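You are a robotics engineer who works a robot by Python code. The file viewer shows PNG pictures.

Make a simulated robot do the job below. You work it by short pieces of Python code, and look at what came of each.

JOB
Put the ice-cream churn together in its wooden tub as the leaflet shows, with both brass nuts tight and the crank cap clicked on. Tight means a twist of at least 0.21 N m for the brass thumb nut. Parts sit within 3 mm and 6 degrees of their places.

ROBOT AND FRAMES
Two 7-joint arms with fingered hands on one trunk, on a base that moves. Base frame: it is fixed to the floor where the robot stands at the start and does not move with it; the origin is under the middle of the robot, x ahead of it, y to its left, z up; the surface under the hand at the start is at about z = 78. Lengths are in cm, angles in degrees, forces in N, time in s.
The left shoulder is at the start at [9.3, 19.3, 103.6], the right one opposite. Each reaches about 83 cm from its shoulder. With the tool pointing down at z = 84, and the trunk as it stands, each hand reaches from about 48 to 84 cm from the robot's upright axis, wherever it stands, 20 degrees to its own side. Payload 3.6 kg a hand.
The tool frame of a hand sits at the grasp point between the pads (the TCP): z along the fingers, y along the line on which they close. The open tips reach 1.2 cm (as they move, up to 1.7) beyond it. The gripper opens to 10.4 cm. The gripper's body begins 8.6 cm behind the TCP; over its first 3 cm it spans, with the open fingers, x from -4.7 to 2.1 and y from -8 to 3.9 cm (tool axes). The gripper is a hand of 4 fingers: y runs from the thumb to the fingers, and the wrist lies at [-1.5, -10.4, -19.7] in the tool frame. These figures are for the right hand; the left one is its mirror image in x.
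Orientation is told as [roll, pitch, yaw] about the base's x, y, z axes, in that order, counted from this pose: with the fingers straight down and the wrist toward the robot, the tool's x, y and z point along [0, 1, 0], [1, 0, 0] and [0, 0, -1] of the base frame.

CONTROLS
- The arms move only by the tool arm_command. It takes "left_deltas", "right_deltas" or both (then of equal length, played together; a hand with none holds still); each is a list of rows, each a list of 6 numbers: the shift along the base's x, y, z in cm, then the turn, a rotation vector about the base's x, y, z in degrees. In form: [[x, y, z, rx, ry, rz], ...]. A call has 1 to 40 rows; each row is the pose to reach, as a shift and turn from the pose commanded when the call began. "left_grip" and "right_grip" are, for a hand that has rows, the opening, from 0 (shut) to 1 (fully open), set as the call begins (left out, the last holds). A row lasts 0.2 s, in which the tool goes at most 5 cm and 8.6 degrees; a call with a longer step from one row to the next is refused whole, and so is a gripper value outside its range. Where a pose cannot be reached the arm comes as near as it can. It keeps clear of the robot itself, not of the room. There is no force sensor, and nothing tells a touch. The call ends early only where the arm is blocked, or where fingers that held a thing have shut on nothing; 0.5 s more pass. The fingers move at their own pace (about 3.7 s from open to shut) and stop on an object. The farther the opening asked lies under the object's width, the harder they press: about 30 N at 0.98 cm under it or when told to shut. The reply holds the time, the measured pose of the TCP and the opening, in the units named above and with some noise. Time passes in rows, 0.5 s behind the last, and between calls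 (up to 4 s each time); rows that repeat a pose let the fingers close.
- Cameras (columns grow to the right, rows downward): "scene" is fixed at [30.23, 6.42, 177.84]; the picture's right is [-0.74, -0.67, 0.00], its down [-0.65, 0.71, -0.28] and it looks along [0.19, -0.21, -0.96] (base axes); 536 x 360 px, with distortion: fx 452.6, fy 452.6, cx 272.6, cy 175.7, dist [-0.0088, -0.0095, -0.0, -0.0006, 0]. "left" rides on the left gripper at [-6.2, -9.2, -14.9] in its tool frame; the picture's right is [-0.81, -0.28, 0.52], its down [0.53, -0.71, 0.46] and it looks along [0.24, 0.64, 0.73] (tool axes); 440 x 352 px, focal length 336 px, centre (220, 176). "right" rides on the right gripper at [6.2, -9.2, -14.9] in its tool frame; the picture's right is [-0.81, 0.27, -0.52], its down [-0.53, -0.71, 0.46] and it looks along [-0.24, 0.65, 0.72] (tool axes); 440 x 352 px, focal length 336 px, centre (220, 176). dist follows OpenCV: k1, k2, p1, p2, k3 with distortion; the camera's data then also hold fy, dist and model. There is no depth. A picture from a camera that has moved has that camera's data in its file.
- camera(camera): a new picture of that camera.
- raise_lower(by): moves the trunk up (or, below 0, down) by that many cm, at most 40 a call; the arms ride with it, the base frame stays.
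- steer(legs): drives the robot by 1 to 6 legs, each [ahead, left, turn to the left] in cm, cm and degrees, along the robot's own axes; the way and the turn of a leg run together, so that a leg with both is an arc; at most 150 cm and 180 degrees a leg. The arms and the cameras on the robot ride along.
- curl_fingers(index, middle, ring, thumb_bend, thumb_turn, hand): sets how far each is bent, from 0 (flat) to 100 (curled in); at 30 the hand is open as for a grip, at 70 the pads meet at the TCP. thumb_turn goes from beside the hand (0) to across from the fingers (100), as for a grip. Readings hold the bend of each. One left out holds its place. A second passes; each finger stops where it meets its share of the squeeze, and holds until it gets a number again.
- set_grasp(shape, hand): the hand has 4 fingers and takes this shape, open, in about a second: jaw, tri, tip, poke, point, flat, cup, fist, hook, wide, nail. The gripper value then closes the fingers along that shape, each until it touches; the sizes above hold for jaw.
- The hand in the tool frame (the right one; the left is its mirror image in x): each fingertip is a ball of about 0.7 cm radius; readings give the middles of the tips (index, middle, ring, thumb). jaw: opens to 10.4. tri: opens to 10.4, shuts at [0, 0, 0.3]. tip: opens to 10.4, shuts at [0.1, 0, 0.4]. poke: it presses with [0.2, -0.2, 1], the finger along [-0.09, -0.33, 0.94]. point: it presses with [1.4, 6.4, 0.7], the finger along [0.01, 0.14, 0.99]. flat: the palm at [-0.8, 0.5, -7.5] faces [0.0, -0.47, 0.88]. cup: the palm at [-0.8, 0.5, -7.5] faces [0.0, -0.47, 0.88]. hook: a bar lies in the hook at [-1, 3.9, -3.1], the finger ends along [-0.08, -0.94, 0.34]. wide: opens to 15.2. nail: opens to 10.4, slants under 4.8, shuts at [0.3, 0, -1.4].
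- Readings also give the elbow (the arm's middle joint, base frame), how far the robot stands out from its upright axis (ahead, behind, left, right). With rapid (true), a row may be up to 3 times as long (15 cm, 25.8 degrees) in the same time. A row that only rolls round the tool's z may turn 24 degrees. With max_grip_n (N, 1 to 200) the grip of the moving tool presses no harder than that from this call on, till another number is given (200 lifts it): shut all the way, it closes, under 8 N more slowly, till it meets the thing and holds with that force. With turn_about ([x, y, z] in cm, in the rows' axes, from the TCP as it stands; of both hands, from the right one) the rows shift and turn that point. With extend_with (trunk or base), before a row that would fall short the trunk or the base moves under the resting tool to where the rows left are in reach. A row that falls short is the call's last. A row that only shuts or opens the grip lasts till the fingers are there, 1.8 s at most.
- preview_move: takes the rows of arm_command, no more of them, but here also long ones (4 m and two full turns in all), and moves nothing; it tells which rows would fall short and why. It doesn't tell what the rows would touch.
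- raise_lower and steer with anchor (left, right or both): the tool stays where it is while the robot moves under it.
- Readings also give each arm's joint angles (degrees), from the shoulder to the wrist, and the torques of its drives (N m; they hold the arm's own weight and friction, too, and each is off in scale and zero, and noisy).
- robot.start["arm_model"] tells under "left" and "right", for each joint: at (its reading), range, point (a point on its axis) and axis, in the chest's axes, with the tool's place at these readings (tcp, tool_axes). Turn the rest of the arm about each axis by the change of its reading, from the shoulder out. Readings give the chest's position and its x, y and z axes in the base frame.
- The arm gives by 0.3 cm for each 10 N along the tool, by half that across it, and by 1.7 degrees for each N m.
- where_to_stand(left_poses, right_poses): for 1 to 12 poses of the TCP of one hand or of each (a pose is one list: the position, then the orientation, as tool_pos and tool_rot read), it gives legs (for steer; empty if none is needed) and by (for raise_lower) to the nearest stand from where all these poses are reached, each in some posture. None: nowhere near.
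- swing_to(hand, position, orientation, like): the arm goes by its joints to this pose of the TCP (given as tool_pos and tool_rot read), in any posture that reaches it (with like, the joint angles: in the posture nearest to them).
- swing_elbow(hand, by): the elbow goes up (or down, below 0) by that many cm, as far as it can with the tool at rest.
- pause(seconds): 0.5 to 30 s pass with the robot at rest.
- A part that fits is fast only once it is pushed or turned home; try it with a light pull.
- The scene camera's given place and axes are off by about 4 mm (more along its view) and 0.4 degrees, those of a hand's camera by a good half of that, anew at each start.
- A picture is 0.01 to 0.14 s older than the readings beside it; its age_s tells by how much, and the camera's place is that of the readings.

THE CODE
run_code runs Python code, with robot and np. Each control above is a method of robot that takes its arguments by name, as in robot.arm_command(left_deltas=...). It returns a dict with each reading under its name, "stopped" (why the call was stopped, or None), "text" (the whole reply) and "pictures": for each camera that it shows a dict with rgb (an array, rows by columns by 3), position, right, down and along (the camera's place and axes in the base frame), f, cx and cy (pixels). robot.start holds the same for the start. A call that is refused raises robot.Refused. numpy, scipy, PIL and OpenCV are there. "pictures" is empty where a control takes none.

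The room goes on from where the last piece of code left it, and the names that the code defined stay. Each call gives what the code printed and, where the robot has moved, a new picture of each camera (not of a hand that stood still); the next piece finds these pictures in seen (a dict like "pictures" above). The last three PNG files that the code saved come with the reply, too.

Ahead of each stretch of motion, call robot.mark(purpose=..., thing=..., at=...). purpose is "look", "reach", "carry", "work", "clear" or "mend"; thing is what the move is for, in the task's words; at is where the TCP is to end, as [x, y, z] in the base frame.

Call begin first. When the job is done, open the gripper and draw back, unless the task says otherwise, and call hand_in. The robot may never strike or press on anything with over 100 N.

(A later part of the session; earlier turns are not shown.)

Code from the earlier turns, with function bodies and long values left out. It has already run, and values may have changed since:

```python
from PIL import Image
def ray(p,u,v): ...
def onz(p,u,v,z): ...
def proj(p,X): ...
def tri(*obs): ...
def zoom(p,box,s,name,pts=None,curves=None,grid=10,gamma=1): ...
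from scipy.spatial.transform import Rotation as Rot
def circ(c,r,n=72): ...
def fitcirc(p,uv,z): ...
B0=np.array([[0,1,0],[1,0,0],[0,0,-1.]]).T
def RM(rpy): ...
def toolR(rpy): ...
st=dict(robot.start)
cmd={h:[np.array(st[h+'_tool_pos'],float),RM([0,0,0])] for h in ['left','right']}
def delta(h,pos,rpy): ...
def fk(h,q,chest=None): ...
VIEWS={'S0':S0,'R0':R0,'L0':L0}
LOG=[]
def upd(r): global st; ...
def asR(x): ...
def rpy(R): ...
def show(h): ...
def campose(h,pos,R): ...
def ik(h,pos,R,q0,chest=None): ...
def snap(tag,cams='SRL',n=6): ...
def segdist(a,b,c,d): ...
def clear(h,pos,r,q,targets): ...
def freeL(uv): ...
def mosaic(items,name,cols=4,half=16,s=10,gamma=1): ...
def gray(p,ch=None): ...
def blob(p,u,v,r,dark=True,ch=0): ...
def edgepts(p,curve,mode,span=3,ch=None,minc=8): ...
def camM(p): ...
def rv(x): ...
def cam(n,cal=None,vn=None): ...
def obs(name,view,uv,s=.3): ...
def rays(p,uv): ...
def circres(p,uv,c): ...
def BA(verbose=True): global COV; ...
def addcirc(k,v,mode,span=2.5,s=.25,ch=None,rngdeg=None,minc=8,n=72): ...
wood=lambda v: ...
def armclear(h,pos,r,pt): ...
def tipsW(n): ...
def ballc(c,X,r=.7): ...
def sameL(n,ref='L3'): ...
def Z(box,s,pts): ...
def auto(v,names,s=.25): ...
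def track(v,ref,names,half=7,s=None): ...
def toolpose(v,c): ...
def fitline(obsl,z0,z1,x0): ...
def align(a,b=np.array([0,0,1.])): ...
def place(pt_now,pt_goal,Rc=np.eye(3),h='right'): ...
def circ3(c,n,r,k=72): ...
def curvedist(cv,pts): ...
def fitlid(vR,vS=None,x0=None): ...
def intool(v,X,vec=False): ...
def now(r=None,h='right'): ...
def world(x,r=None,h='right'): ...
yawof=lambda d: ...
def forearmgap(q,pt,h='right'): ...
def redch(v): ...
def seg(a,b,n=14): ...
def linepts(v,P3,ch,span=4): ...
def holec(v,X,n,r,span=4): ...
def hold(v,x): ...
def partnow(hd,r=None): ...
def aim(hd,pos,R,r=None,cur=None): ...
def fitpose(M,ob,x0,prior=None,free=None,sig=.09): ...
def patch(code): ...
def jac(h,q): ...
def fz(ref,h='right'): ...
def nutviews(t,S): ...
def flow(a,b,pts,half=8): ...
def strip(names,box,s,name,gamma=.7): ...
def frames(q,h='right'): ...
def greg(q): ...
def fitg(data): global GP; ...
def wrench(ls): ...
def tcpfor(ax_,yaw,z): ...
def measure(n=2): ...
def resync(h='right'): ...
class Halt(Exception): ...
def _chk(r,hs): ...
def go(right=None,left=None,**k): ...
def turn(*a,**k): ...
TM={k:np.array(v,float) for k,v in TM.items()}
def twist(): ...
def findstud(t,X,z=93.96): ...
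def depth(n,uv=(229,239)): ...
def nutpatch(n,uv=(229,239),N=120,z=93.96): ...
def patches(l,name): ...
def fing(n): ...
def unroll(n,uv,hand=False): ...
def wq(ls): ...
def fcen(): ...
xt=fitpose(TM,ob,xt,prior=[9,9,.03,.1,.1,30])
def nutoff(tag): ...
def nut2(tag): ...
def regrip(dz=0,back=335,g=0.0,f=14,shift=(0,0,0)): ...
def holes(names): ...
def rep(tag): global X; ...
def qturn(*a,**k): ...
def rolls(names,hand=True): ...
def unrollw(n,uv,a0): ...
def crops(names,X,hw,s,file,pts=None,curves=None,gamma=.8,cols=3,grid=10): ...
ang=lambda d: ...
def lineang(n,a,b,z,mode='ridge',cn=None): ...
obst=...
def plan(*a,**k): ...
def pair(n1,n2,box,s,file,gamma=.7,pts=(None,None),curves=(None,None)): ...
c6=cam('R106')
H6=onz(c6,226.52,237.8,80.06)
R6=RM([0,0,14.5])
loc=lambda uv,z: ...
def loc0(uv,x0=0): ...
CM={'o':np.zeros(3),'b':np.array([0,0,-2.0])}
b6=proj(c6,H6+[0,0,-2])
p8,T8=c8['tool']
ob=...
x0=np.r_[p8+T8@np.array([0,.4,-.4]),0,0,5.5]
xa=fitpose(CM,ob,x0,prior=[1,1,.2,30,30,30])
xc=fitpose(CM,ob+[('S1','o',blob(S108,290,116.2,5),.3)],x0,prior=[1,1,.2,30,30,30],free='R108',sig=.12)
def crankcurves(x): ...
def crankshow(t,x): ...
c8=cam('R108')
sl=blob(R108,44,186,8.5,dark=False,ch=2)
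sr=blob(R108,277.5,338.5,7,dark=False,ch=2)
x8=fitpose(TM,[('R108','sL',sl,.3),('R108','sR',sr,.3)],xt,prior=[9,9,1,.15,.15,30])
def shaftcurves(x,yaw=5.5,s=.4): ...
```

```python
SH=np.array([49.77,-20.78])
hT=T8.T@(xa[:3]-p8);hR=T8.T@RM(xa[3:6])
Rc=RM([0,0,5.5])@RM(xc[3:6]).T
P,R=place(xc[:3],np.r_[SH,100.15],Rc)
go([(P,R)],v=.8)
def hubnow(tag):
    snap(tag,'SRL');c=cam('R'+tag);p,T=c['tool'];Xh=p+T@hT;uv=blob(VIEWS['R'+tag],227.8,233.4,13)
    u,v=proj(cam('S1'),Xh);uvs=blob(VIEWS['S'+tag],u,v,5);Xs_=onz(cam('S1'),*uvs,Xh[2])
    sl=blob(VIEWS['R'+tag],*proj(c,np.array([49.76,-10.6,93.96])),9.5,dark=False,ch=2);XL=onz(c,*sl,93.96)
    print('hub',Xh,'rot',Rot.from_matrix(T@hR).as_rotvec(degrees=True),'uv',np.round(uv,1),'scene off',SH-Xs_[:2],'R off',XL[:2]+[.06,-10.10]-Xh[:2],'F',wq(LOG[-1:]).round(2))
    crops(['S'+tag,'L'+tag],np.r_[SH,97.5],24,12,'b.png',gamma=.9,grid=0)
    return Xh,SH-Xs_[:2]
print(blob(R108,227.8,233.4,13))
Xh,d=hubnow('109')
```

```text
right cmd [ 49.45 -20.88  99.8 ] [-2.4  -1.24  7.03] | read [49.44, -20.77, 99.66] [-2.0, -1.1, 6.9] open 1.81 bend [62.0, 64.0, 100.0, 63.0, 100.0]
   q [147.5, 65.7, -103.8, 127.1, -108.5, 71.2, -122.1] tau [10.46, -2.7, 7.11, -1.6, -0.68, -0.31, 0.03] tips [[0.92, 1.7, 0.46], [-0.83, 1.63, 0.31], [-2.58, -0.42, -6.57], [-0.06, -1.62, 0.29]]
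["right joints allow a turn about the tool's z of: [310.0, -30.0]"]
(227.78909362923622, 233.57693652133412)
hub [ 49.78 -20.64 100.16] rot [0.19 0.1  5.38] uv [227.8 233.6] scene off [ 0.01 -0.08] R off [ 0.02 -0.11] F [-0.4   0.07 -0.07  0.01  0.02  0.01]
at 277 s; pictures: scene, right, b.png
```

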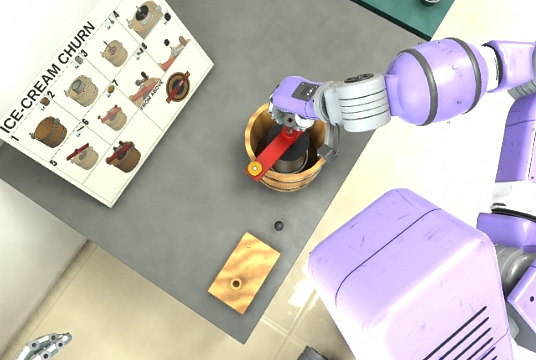

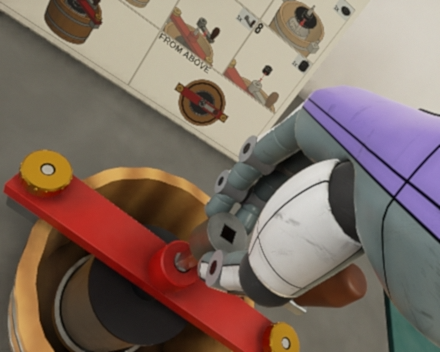

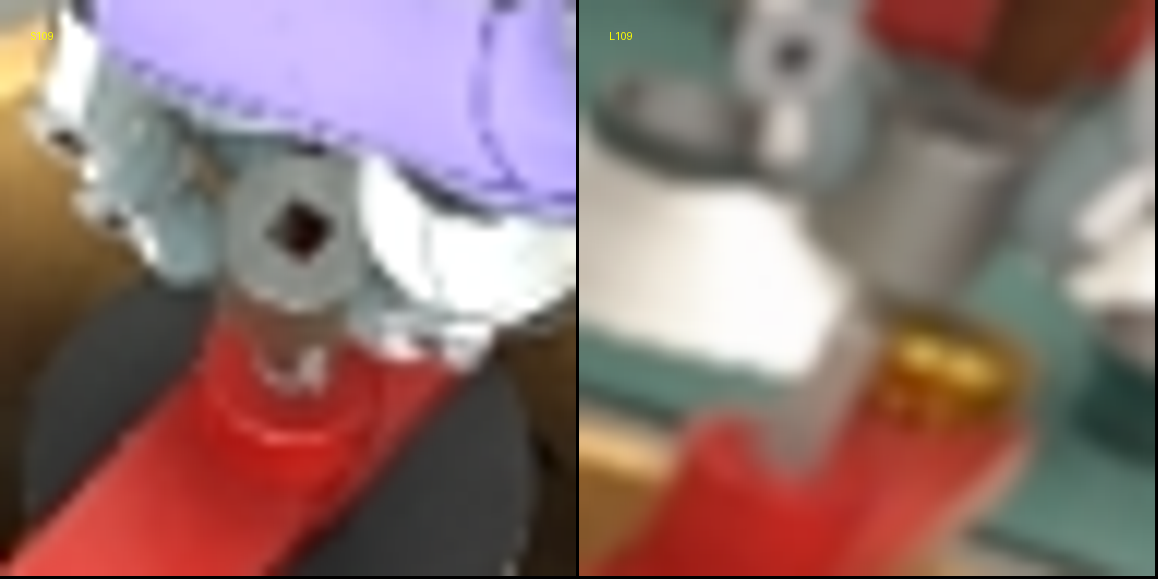

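```python
p=cmd['right'][0]
go([(p+[.01,-.09,-.25],None),(p+[.01,-.09,-1.1],None)],v=.4)
Xh,d=hubnow('110')
if wq(LOG[-1:])[2]<3 and np.linalg.norm(d)<.15:
    p=cmd['right'][0]
    go([(p+np.r_[d*.8,-.15],None),(p+np.r_[d*.8,-.65],None)],v=.25)
    Xh,d=hubnow('111')
```

```text
right cmd [ 49.46 -20.97  98.7 ] [-2.4  -1.24  7.03] | read [49.41, -20.88, 98.64] [-2.0, -1.1, 6.9] open 1.77 bend [62.0, 64.0, 100.0, 63.0, 100.0]
   q [148.6, 65.7, -107.0, 127.5, -109.9, 69.3, -121.2] tau [10.47, -2.66, 7.02, -1.82, -0.64, -0.29, 0.07] tips [[0.92, 1.7, 0.46], [-0.89, 1.54, 0.38], [-2.58, -0.42, -6.57], [0.14, -1.68, 0.43]]
["right joints allow a turn about the tool's z of: [310.0, -30.0]"]
hub [ 49.77 -20.8   99.17] rot [0.2  0.09 5.41] uv [226.9 233.3] scene off [-0.02 -0.09] R off [ 0.01 -0.01] F [-0.43  0.04 -0.   -0.    0.01  0.06]
right cmd [ 49.44 -21.03  98.05] [-2.4  -1.24  7.03] | read [49.59, -21.05, 98.04] [-2.0, -1.1, 6.9] open 1.81 bend [62.0, 64.0, 100.0, 62.0, 100.0]
   q [147.8, 66.1, -107.4, 127.9, -111.0, 68.8, -120.7] tau [9.99, -2.99, 7.08, -1.82, -0.7, -0.35, 0.03] tips [[0.95, 1.61, 0.46], [-0.89, 1.54, 0.38], [-2.58, -0.42, -6.57], [0.1, -1.53, 0.2]]
["right joints allow a turn about the tool's z of: [310.0, -30.0]"]
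hub [ 49.82 -20.86  98.44] rot [0.25 0.11 5.32] uv [228.2 233.1] scene off [-0.01  0.08] R off [0.04 0.06] F [-1.18 -0.15  0.62  0.    0.01  0.  ]
at 279 s; pictures: scene, right, b.png
```

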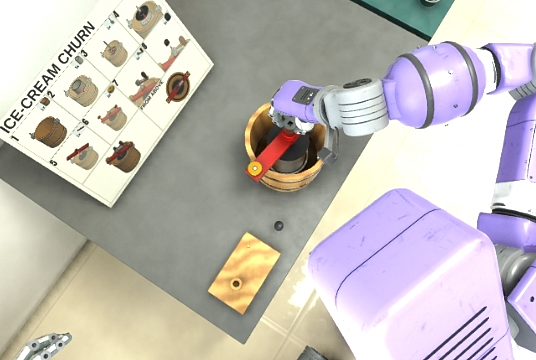

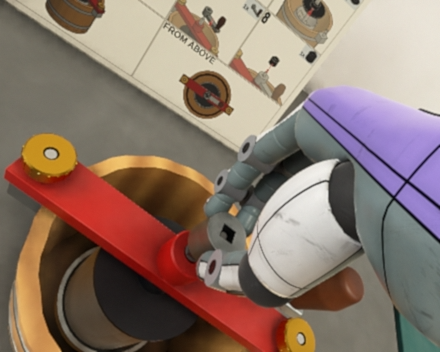

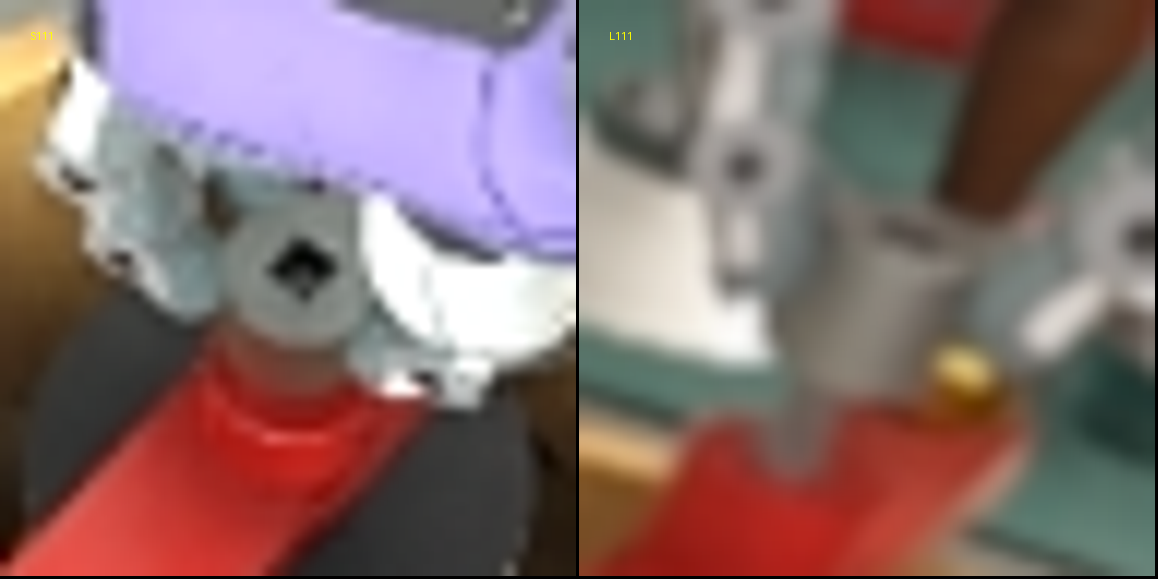

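```python
p=cmd['right'][0]
go([(p+[0,.05,-.2],None),(p+[0,.05,-.85],None)],v=.35,quiet=True)
w=wq(LOG[-1:]);print(w.round(2))
if w[2]<5:
    go([(p+[0,.05,-1.8],None)],v=.35)
Xh,d=hubnow('112')
zoom(R112,(150,190,380,350),6,'a.png',grid=0,gamma=.7)
```

```text
["right joints allow a turn about the tool's z of: [310.0, -30.0]"]
[ 0.24  0.25 -1.31 -0.    0.   -0.02]
right cmd [ 49.44 -20.98  96.25] [-2.4  -1.24  7.03] | read [49.25, -20.95, 96.45] [-2.0, -1.2, 6.9] open 1.83 bend [63.0, 64.0, 100.0, 62.0, 100.0]
   q [145.6, 66.5, -108.1, 128.8, -114.0, 67.6, -119.3] tau [8.7, -2.24, 6.55, -1.91, -0.37, -0.15, -0.05] tips [[0.95, 1.61, 0.46], [-0.89, 1.54, 0.38], [-2.58, -0.42, -6.57], [0.1, -1.53, 0.2]]
["right joints allow a turn about the tool's z of: [310.0, -30.0]"]
hub [ 49.56 -20.77  97.01] rot [ 0.2  -0.04  5.42] uv [227.8 236.2] scene off [0.33 0.19] R off [0.26 0.07] F [-0.29  0.28  2.34 -0.02 -0.01 -0.06]
at 281 s; pictures: scene, right, b.png, a.png
```

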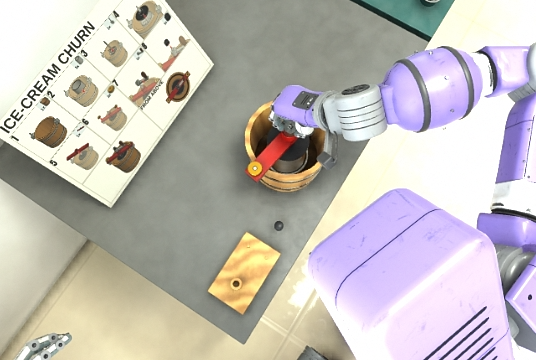

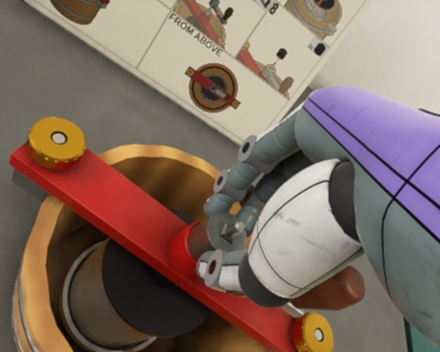

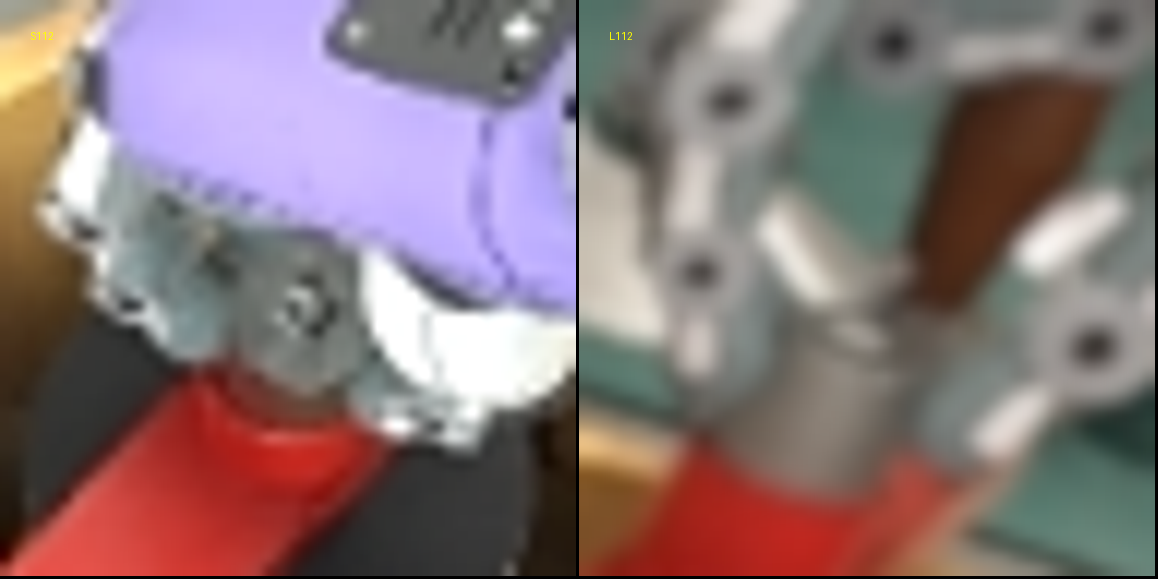

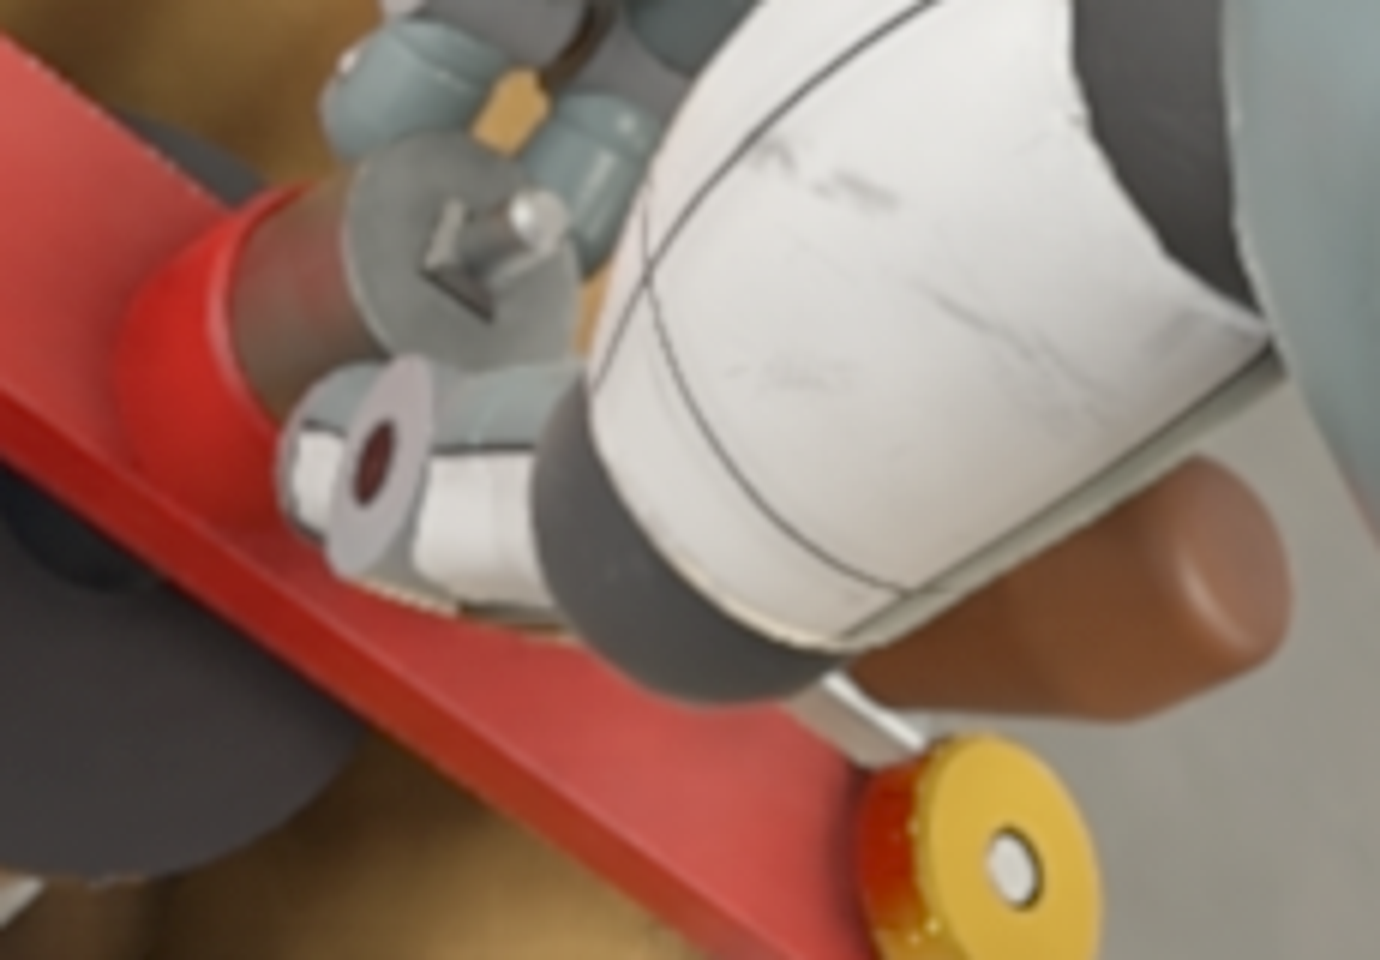

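```python
robot.mark(purpose='work',thing='crank',at=[49.45,-20.95,96.1])
qturn(-4.5,[0,.2,0],dz=-.22,step=2.3)
print(wq(LOG[-1:]).round(2));show('right')
snap('113')
pair('R112','R113',(190,205,380,350),4,'a.png')
zoom(R113,(205,210,255,260),16,'b.png',grid=0,gamma=.7)
```

```text
[-0.91 -0.17  6.18  0.02  0.    0.03]
right cmd [ 49.44 -20.97  96.03] [-2.4  -1.24  2.53] | read [49.35, -20.89, 96.47] [-2.2, -1.2, 2.4] open 1.86 bend [63.0, 64.0, 100.0, 62.0, 100.0]
   q [145.3, 64.7, -107.9, 129.0, -115.7, 70.8, -113.4] tau [8.0, -3.49, 4.8, -1.35, -0.19, 0.06, 0.0] tips [[1.01, 1.63, 0.41], [-0.97, 1.5, 0.28], [-2.58, -0.42, -6.57], [-0.02, -1.61, 0.25]]
at 282 s; pictures: scene, right, a.png, b.png
```

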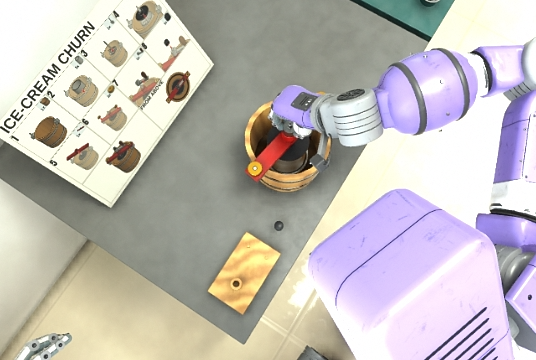

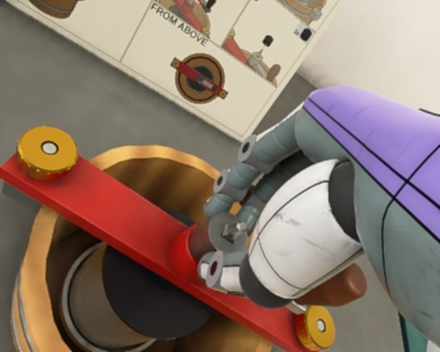

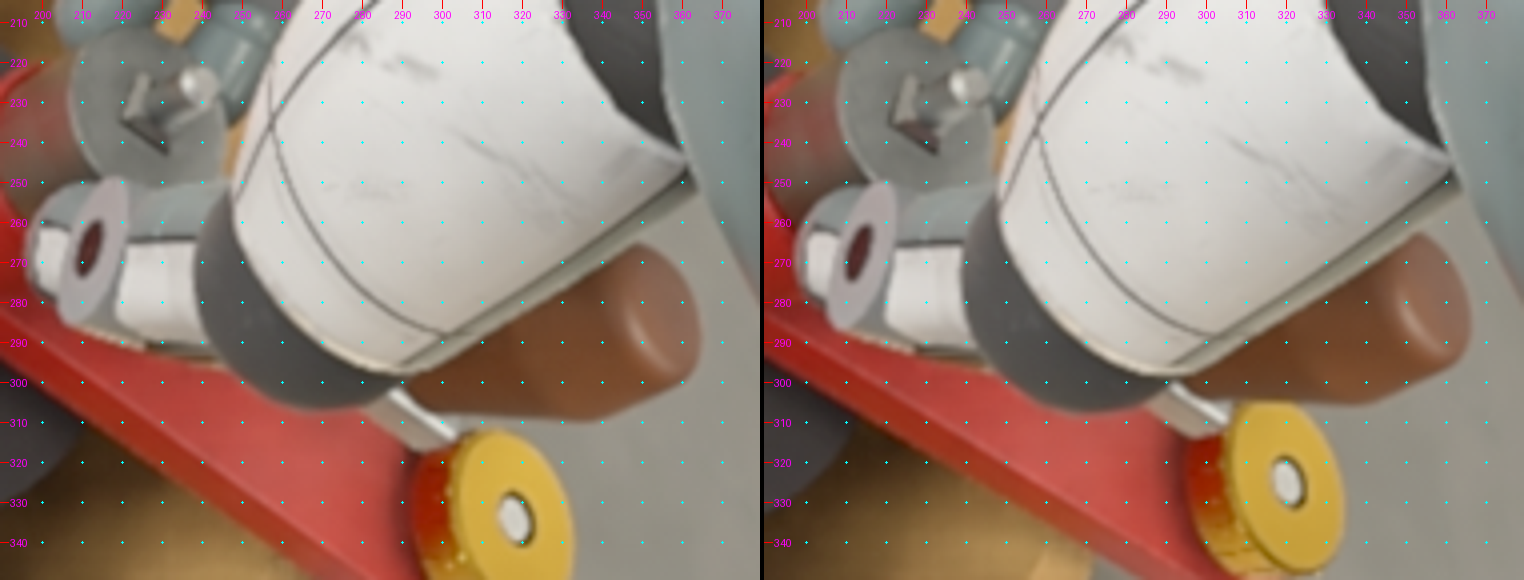

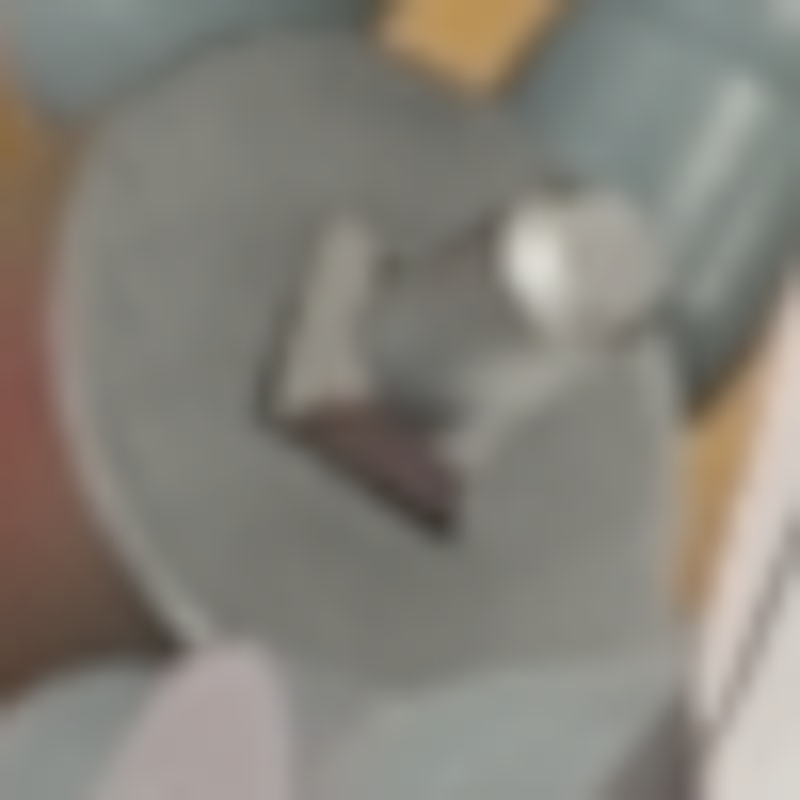

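```python
print(onz(cam('S1'),*blob(S103,278.3,225.3,8),78.7), tri((cam('S1'),*blob(S103,278.3,225.3,8)),(cam('L26'),377.2,222.6)))
CPp=np.array([40.3,-7.6,78.05])
def capcurves(b,r=1.0,h=1.25): return [circ(b,r),circ(b+[0,0,h],r),circ(b+[0,0,h+.25],.4)]
crops(['S103','L103','R78','R79','R72','R35'],CPp+[0,0,.7],20,11,'a.png',curves=capcurves(CPp),grid=0)
p0=cmd['right'][0]
for yw in(-25,-40,-50):
    W=[(p0+[0,0,4],[0,0,0]),([43,-10,99.5],[0,0,yw*.7]),([39.6,-6.6,92],[0,0,yw]),([40.1,-7.5,82.5],[0,0,yw]),([40.1,-7.5,79.2],[0,0,yw])]
    go(W,preview=True)
    q,e=ik('right',[40.1,-7.5,79.2],[0,0,yw],[125,25,-110,135,-140,90,-60]);print(q,round(e,2),np.array(fk('right',q)[2])[[3,5]].round(1).tolist(),[float(round(forearmgap(q,o),1)) for o in obst+[np.array([50,-27.2,100])]])
```

```text
[40.33 -7.66 78.7 ] (array([40.26, -7.65, 78.77]), [0.05905647872291307, 0.059056478722912156])
13 rows: every row is in reach
[ 116.27   27.23 -114.02  132.67 -138.06  100.99  -44.34] 0.0 [[36.6, -31.2, 107.8], [30.0, -4.4, 98.9]] [11.7, 13.1, 12.6, 14.5, 12.6, 10.8, 9.4, 8.5, 8.4, 8.8, 9.6, 10.5]
14 rows: every row is in reach
[ 113.57   23.49 -109.91  127.88 -130.12  108.36  -32.81] 0.0 [[37.2, -29.2, 106.5], [31.1, -1.9, 98.9]] [11.2, 11.7, 11.1, 13.3, 11.4, 9.7, 8.6, 8.0, 8.0, 8.5, 9.6, 9.0]
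15 rows: every row is in reach
[ 112.09   21.43 -107.47  124.2  -124.72  111.99  -25.2 ] 0.0 [[37.4, -28.1, 105.8], [32.2, -0.5, 98.9]] [10.6, 10.8, 10.2, 12.5, 10.7, 9.1, 8.1, 7.7, 7.8, 8.4, 9.7, 8.4]
at 282 s; pictures: scene, a.png
```

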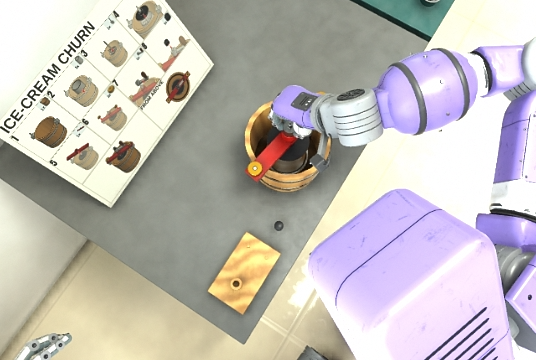

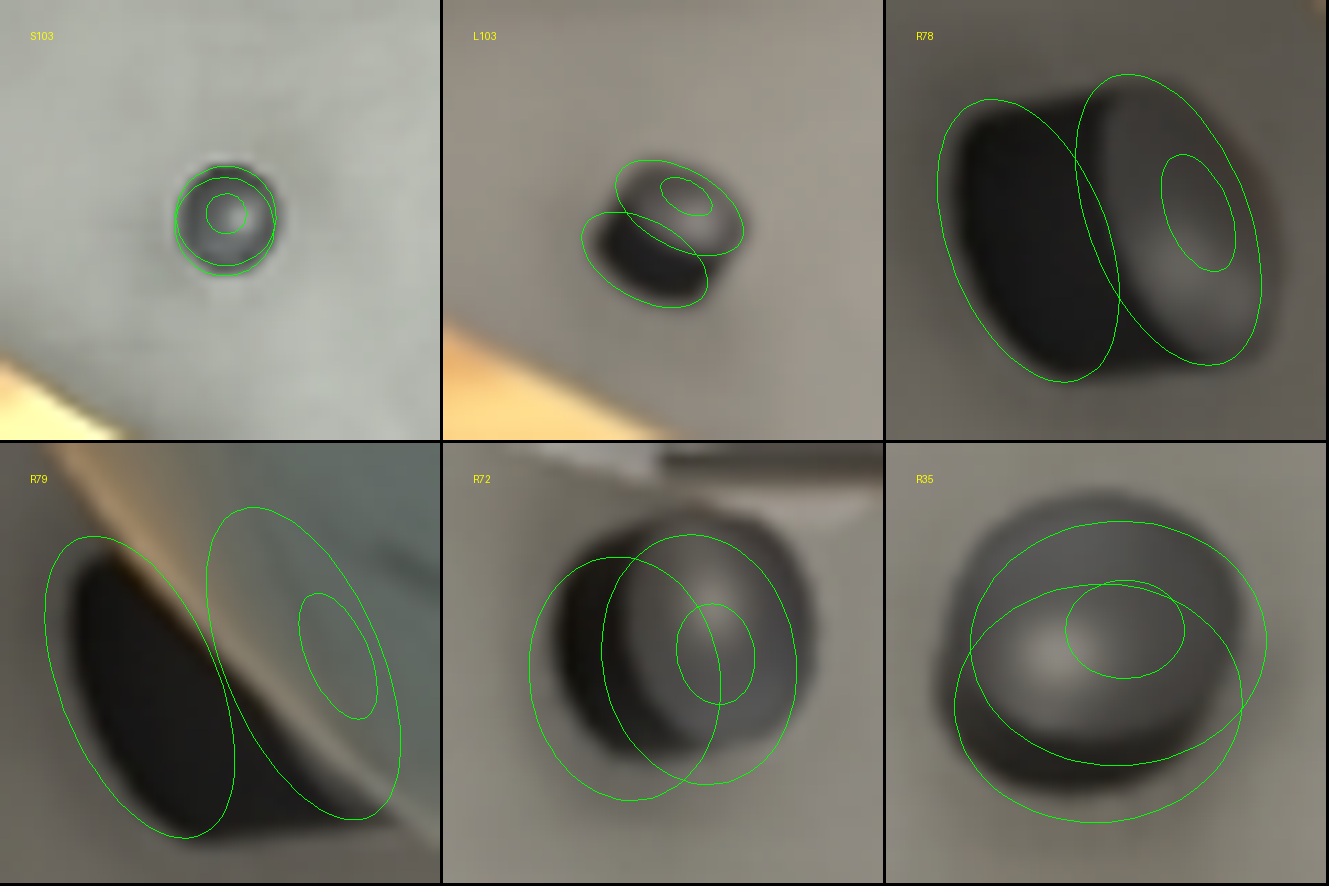

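```python
robot.mark(purpose='clear',thing='crank',at=[49.4,-20.9,100.6])
go([(None,None)],right_grip=0.34,quiet=True)
snap('114')
robot.mark(purpose='reach',thing='crank cap',at=[40.1,-7.6,79.2])
yw=-35
W=[(p0+[0,0,4.8],[0,0,0]),([43,-10,99.5],[0,0,yw*.7]),([39.6,-6.6,92],[0,0,yw]),([40.1,-7.55,82.2],[0,0,yw])]
print(np.round(np.array(plan('right',W,3,7)[0])[:,:3]+p0,1).tolist())
go(W,v=3)
snap('115');c=cam('R115');CPp=np.array([40.28,-7.65,78.05])
zoom(R115,(130,150,330,340),5,'a.png',curves=[proj(c,k) for k in capcurves(CPp)],grid=10,gamma=.6);print(intool('R115',CPp))
zoom(L115,(300,40,440,250),5,'b.png',grid=0,gamma=.8)
print([float(round(forearmgap(np.array(st['right_joint angles']),o),1)) for o in obst+[np.array([50,-27.2,100])]])
```

```text
["right joints allow a turn about the tool's z of: [310.0, -30.0]"]
[[49.4, -21.0, 97.0], [49.4, -21.0, 98.3], [49.2, -20.6, 99.7], [48.4, -19.3, 100.4], [47.1, -17.0, 100.4], [45.6, -14.5, 100.0], [44.2, -12.0, 99.6], [42.8, -10.0, 98.6], [41.7, -8.7, 96.6], [40.6, -7.6, 94.1], [39.9, -6.9, 91.4], [39.8, -6.9, 88.7], [39.9, -7.1, 86.3], [40.0, -7.3, 84.5], [40.1, -7.5, 83.2], [40.1, -7.6, 82.2]]
right cmd [40.1  -7.55 82.2 ] [  0.   0. -35.] | read [40.11, -7.43, 82.17] [0.3, 0.1, -35.0] open 3.56 bend [57.0, 57.0, 95.0, 56.0, 100.0]
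   q [130.5, 20.1, -120.2, 132.2, -121.6, 96.5, -28.9] tau [12.42, 0.7, 5.79, -0.07, -0.5, 0.77, -0.05] tips [[0.93, 2.4, 0.39], [-0.93, 2.45, 0.38], [-2.44, -0.67, -5.57], [0.01, -2.52, 0.28]]
["right joints allow a turn about the tool's z of: [250.0, -90.0]"]
[-0.08  0.28  4.01]
[13.6, 14.4, 14.1, 16.4, 14.8, 13.4, 12.5, 12.1, 12.3, 13.1, 14.3, 13.6]
at 287 s; pictures: scene, right, a.png, b.png
```

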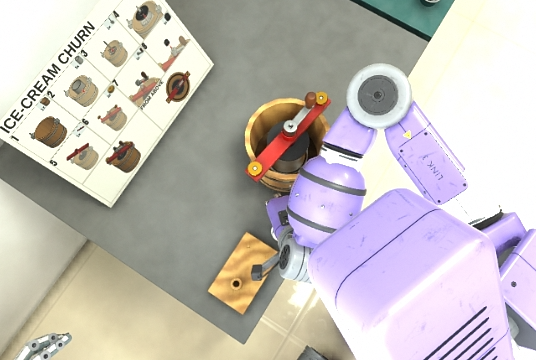

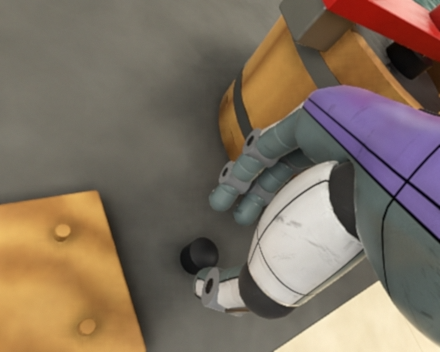

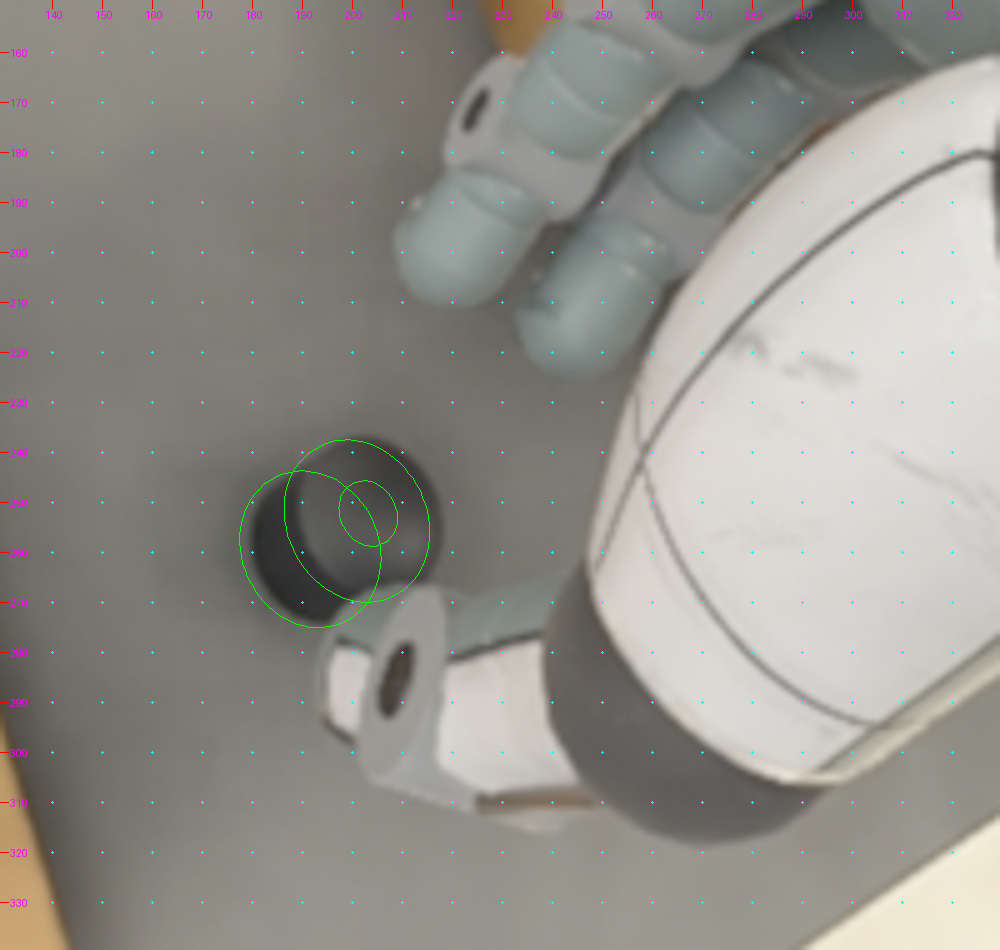

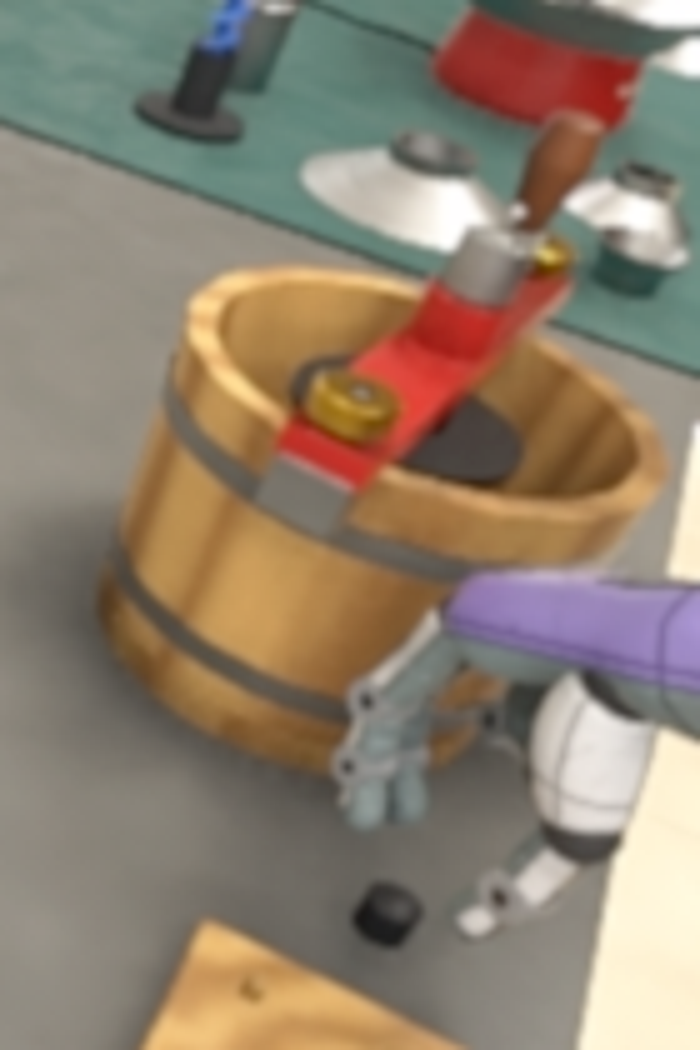

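```python
c=cam('R115');uv=proj(c,CPp+[0,0,1.25])+[2.3,-.6];Xc=onz(c,*uv,79.3);d=intool('R115',Xc);print(Xc,d)
T=cmd['right'][1]@B0
tg=cmd['right'][0]+T@np.array([d[0]+0.03,d[1]-.33,0]);tg[2]=79.2
go([(tg,None)],v=1.4,right_grip=0.27)
print(wq(LOG[-1:]).round(2))
snap('116');c=cam('R116');print(intool('R116',Xc),c['tool'][0])
zoom(R116,(160,180,280,300),7,'a.png',curves=[proj(c,k) for k in capcurves(Xc-[0,0,1.25])],grid=10,gamma=.6)
crops(['L116'],Xc,30,12,'b.png',grid=0)
```

```text
[40.3  -7.82 79.3 ] [-0.2   0.39  2.76]
right cmd [40.05 -7.73 79.2 ] [  0.   0. -35.] | read [40.09, -7.65, 79.14] [0.3, 0.0, -35.0] open 2.79 bend [62.0, 61.0, 95.0, 59.0, 100.0]
   q [126.8, 19.1, -123.3, 130.0, -126.2, 95.4, -27.6] tau [12.83, 0.67, 4.88, 0.01, -0.22, 0.73, -0.01] tips [[0.81, 1.82, 0.27], [-0.92, 2.04, 0.32], [-2.44, -0.67, -5.57], [-0.11, -1.83, 0.24]]
["right joints allow a turn about the tool's z of: [250.0, -100.0]"]
[ 0.01  0.53  0.15  0.   -0.03  0.02]
[ 0.05  0.22 -0.17] [40.09 -7.74 79.13]
at 288 s; pictures: scene, right, a.png, b.png
```

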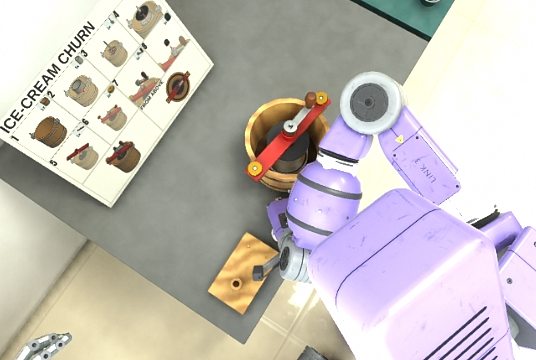

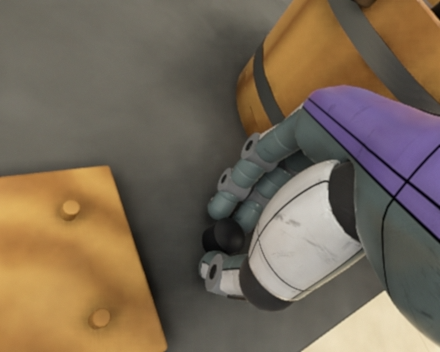

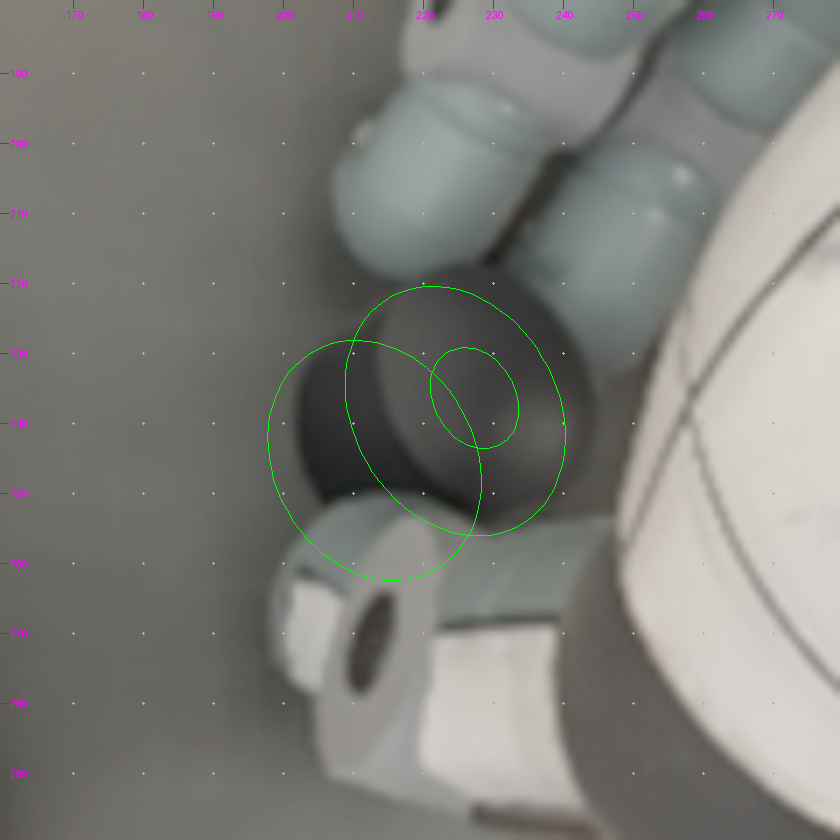

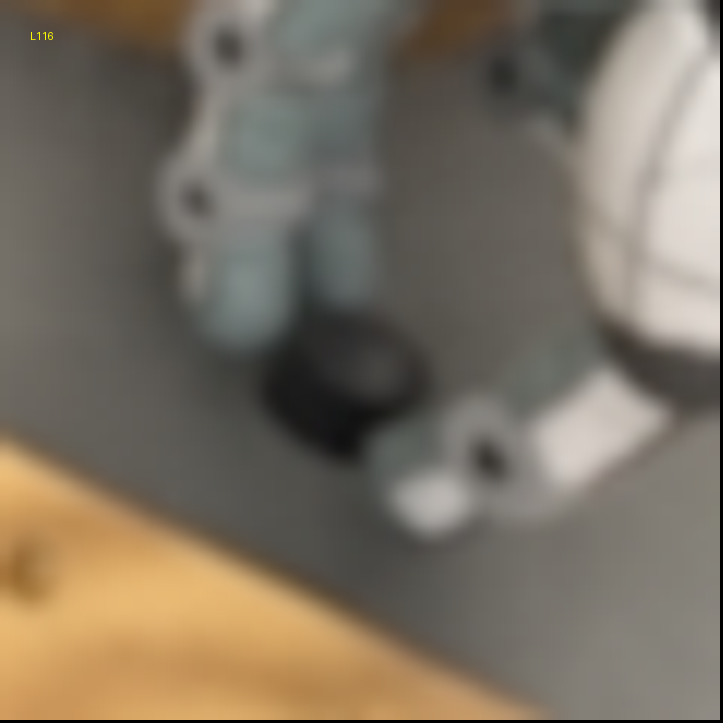

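```python
go([(None,None)],right_grip=0.0,max_grip_n=12)
print(wq(LOG[-1:]).round(2),fcen())
snap('117')
pair('R116','R117',(185,195,265,285),9,'a.png',.55)
crops(['L116','L117'],Xc,24,12,'b.png',grid=0)
```

```text
right cmd [40.05 -7.73 79.2 ] [  0.   0. -35.] | read [40.15, -7.61, 79.19] [0.4, 0.0, -35.0] open 1.12 bend [66.0, 66.0, 99.0, 65.0, 100.0]
   q [126.9, 19.2, -123.2, 130.0, -126.2, 95.4, -27.6] tau [12.17, 0.47, 4.5, 0.73, -0.07, 0.44, -0.09] tips [[0.79, 1.23, 0.37], [-0.86, 1.24, 0.36], [-2.5, -0.67, -6.07], [0.0, -1.54, 0.33]]
["right joints allow a turn about the tool's z of: [250.0, -100.0]"]
[ 1.11  0.13  1.25 -0.01 -0.02 -0.06] (array([-0.04, -0.03]), 1.51)
at 289 s; pictures: scene, right, a.png, b.png
```

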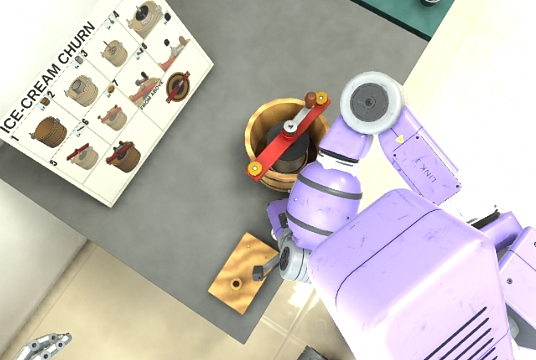

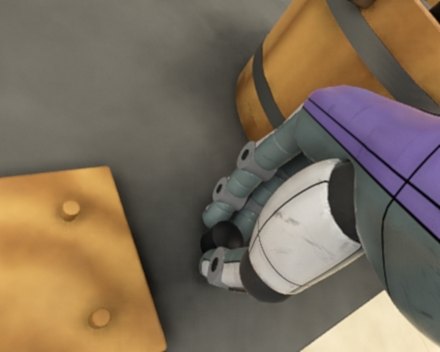

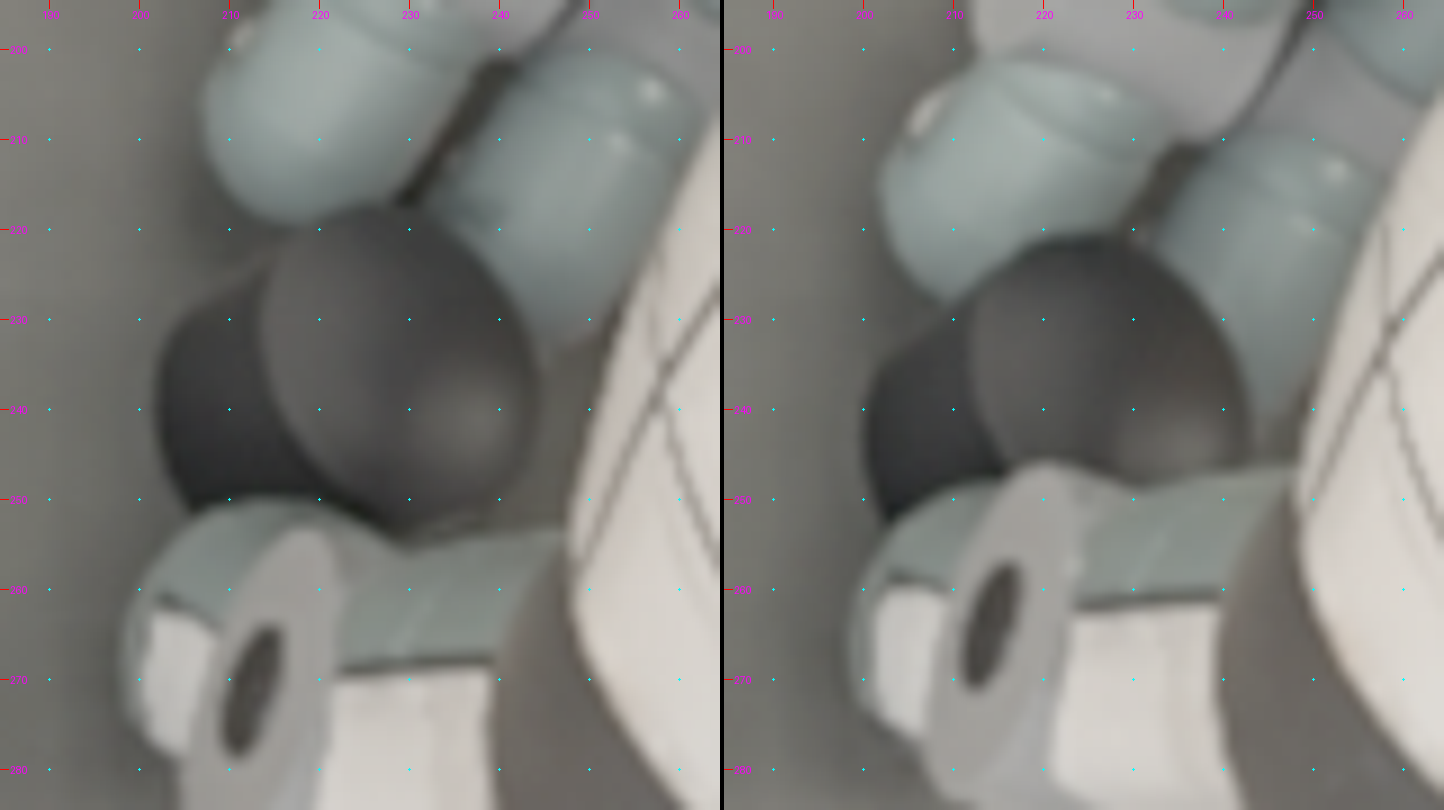

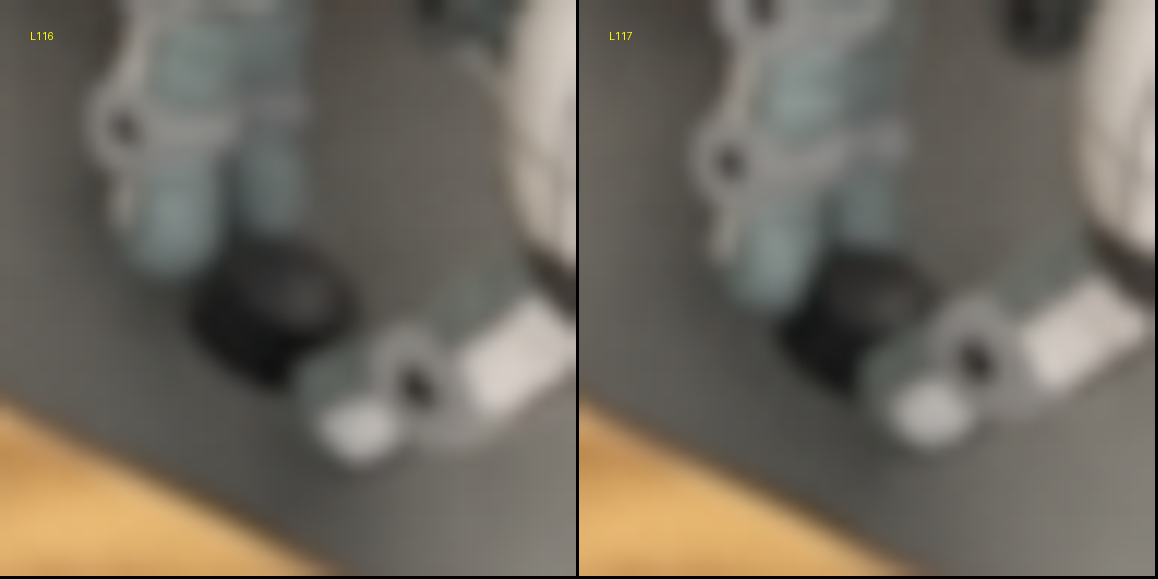

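```python
zoom(S117,(270,85,335,145),15,'c.png',pts=proj(cam('S1'),[np.r_[SH,97.8]]),curves=[proj(cam('S1'),circ(np.r_[SH,96.75],1.3))],grid=10,gamma=1.2)
robot.mark(purpose='carry',thing='crank cap',at=[49.6,-20.8,97.9])
p0=cmd['right'][0]
W=[(p0+[-.3,.6,8],None),(p0+[.3,.3,17],[0,0,-28]),([45.5,-14.5,102],[0,0,-3]),([49.4,-20.2,102],[0,0,15]),([49.6,-20.8,101.3],[0,0,18])]
go(W,v=3.4,preview=True)
go(W,v=3.4)
snap('118',n=8)
pair('R117','R118',(165,195,255,285),8,'a.png',.55)
crops(['S118','L118'],np.r_[SH,99.5],24,14,'b.png',gamma=.8)
```

```text
15 rows: every row is in reach
right cmd [ 49.6 -20.8 101.3] [ 0.  0. 18.] | read [49.41, -20.75, 101.3] [0.3, -0.1, 17.8] open 0.95 bend [66.0, 66.0, 100.0, 65.0, 100.0]
   q [144.9, 68.2, -97.8, 122.6, -98.2, 67.4, -139.7] tau [10.66, -2.96, 7.24, -1.92, -0.35, -0.39, -0.03] tips [[0.83, 1.08, 0.35], [-0.87, 1.18, 0.4], [-2.5, -0.48, -6.57], [-0.1, -1.34, 0.29]]
["right joints allow a turn about the tool's z of: [330.0, -20.0]"]
at 293 s; pictures: scene, right, c.png, a.png, b.png
```

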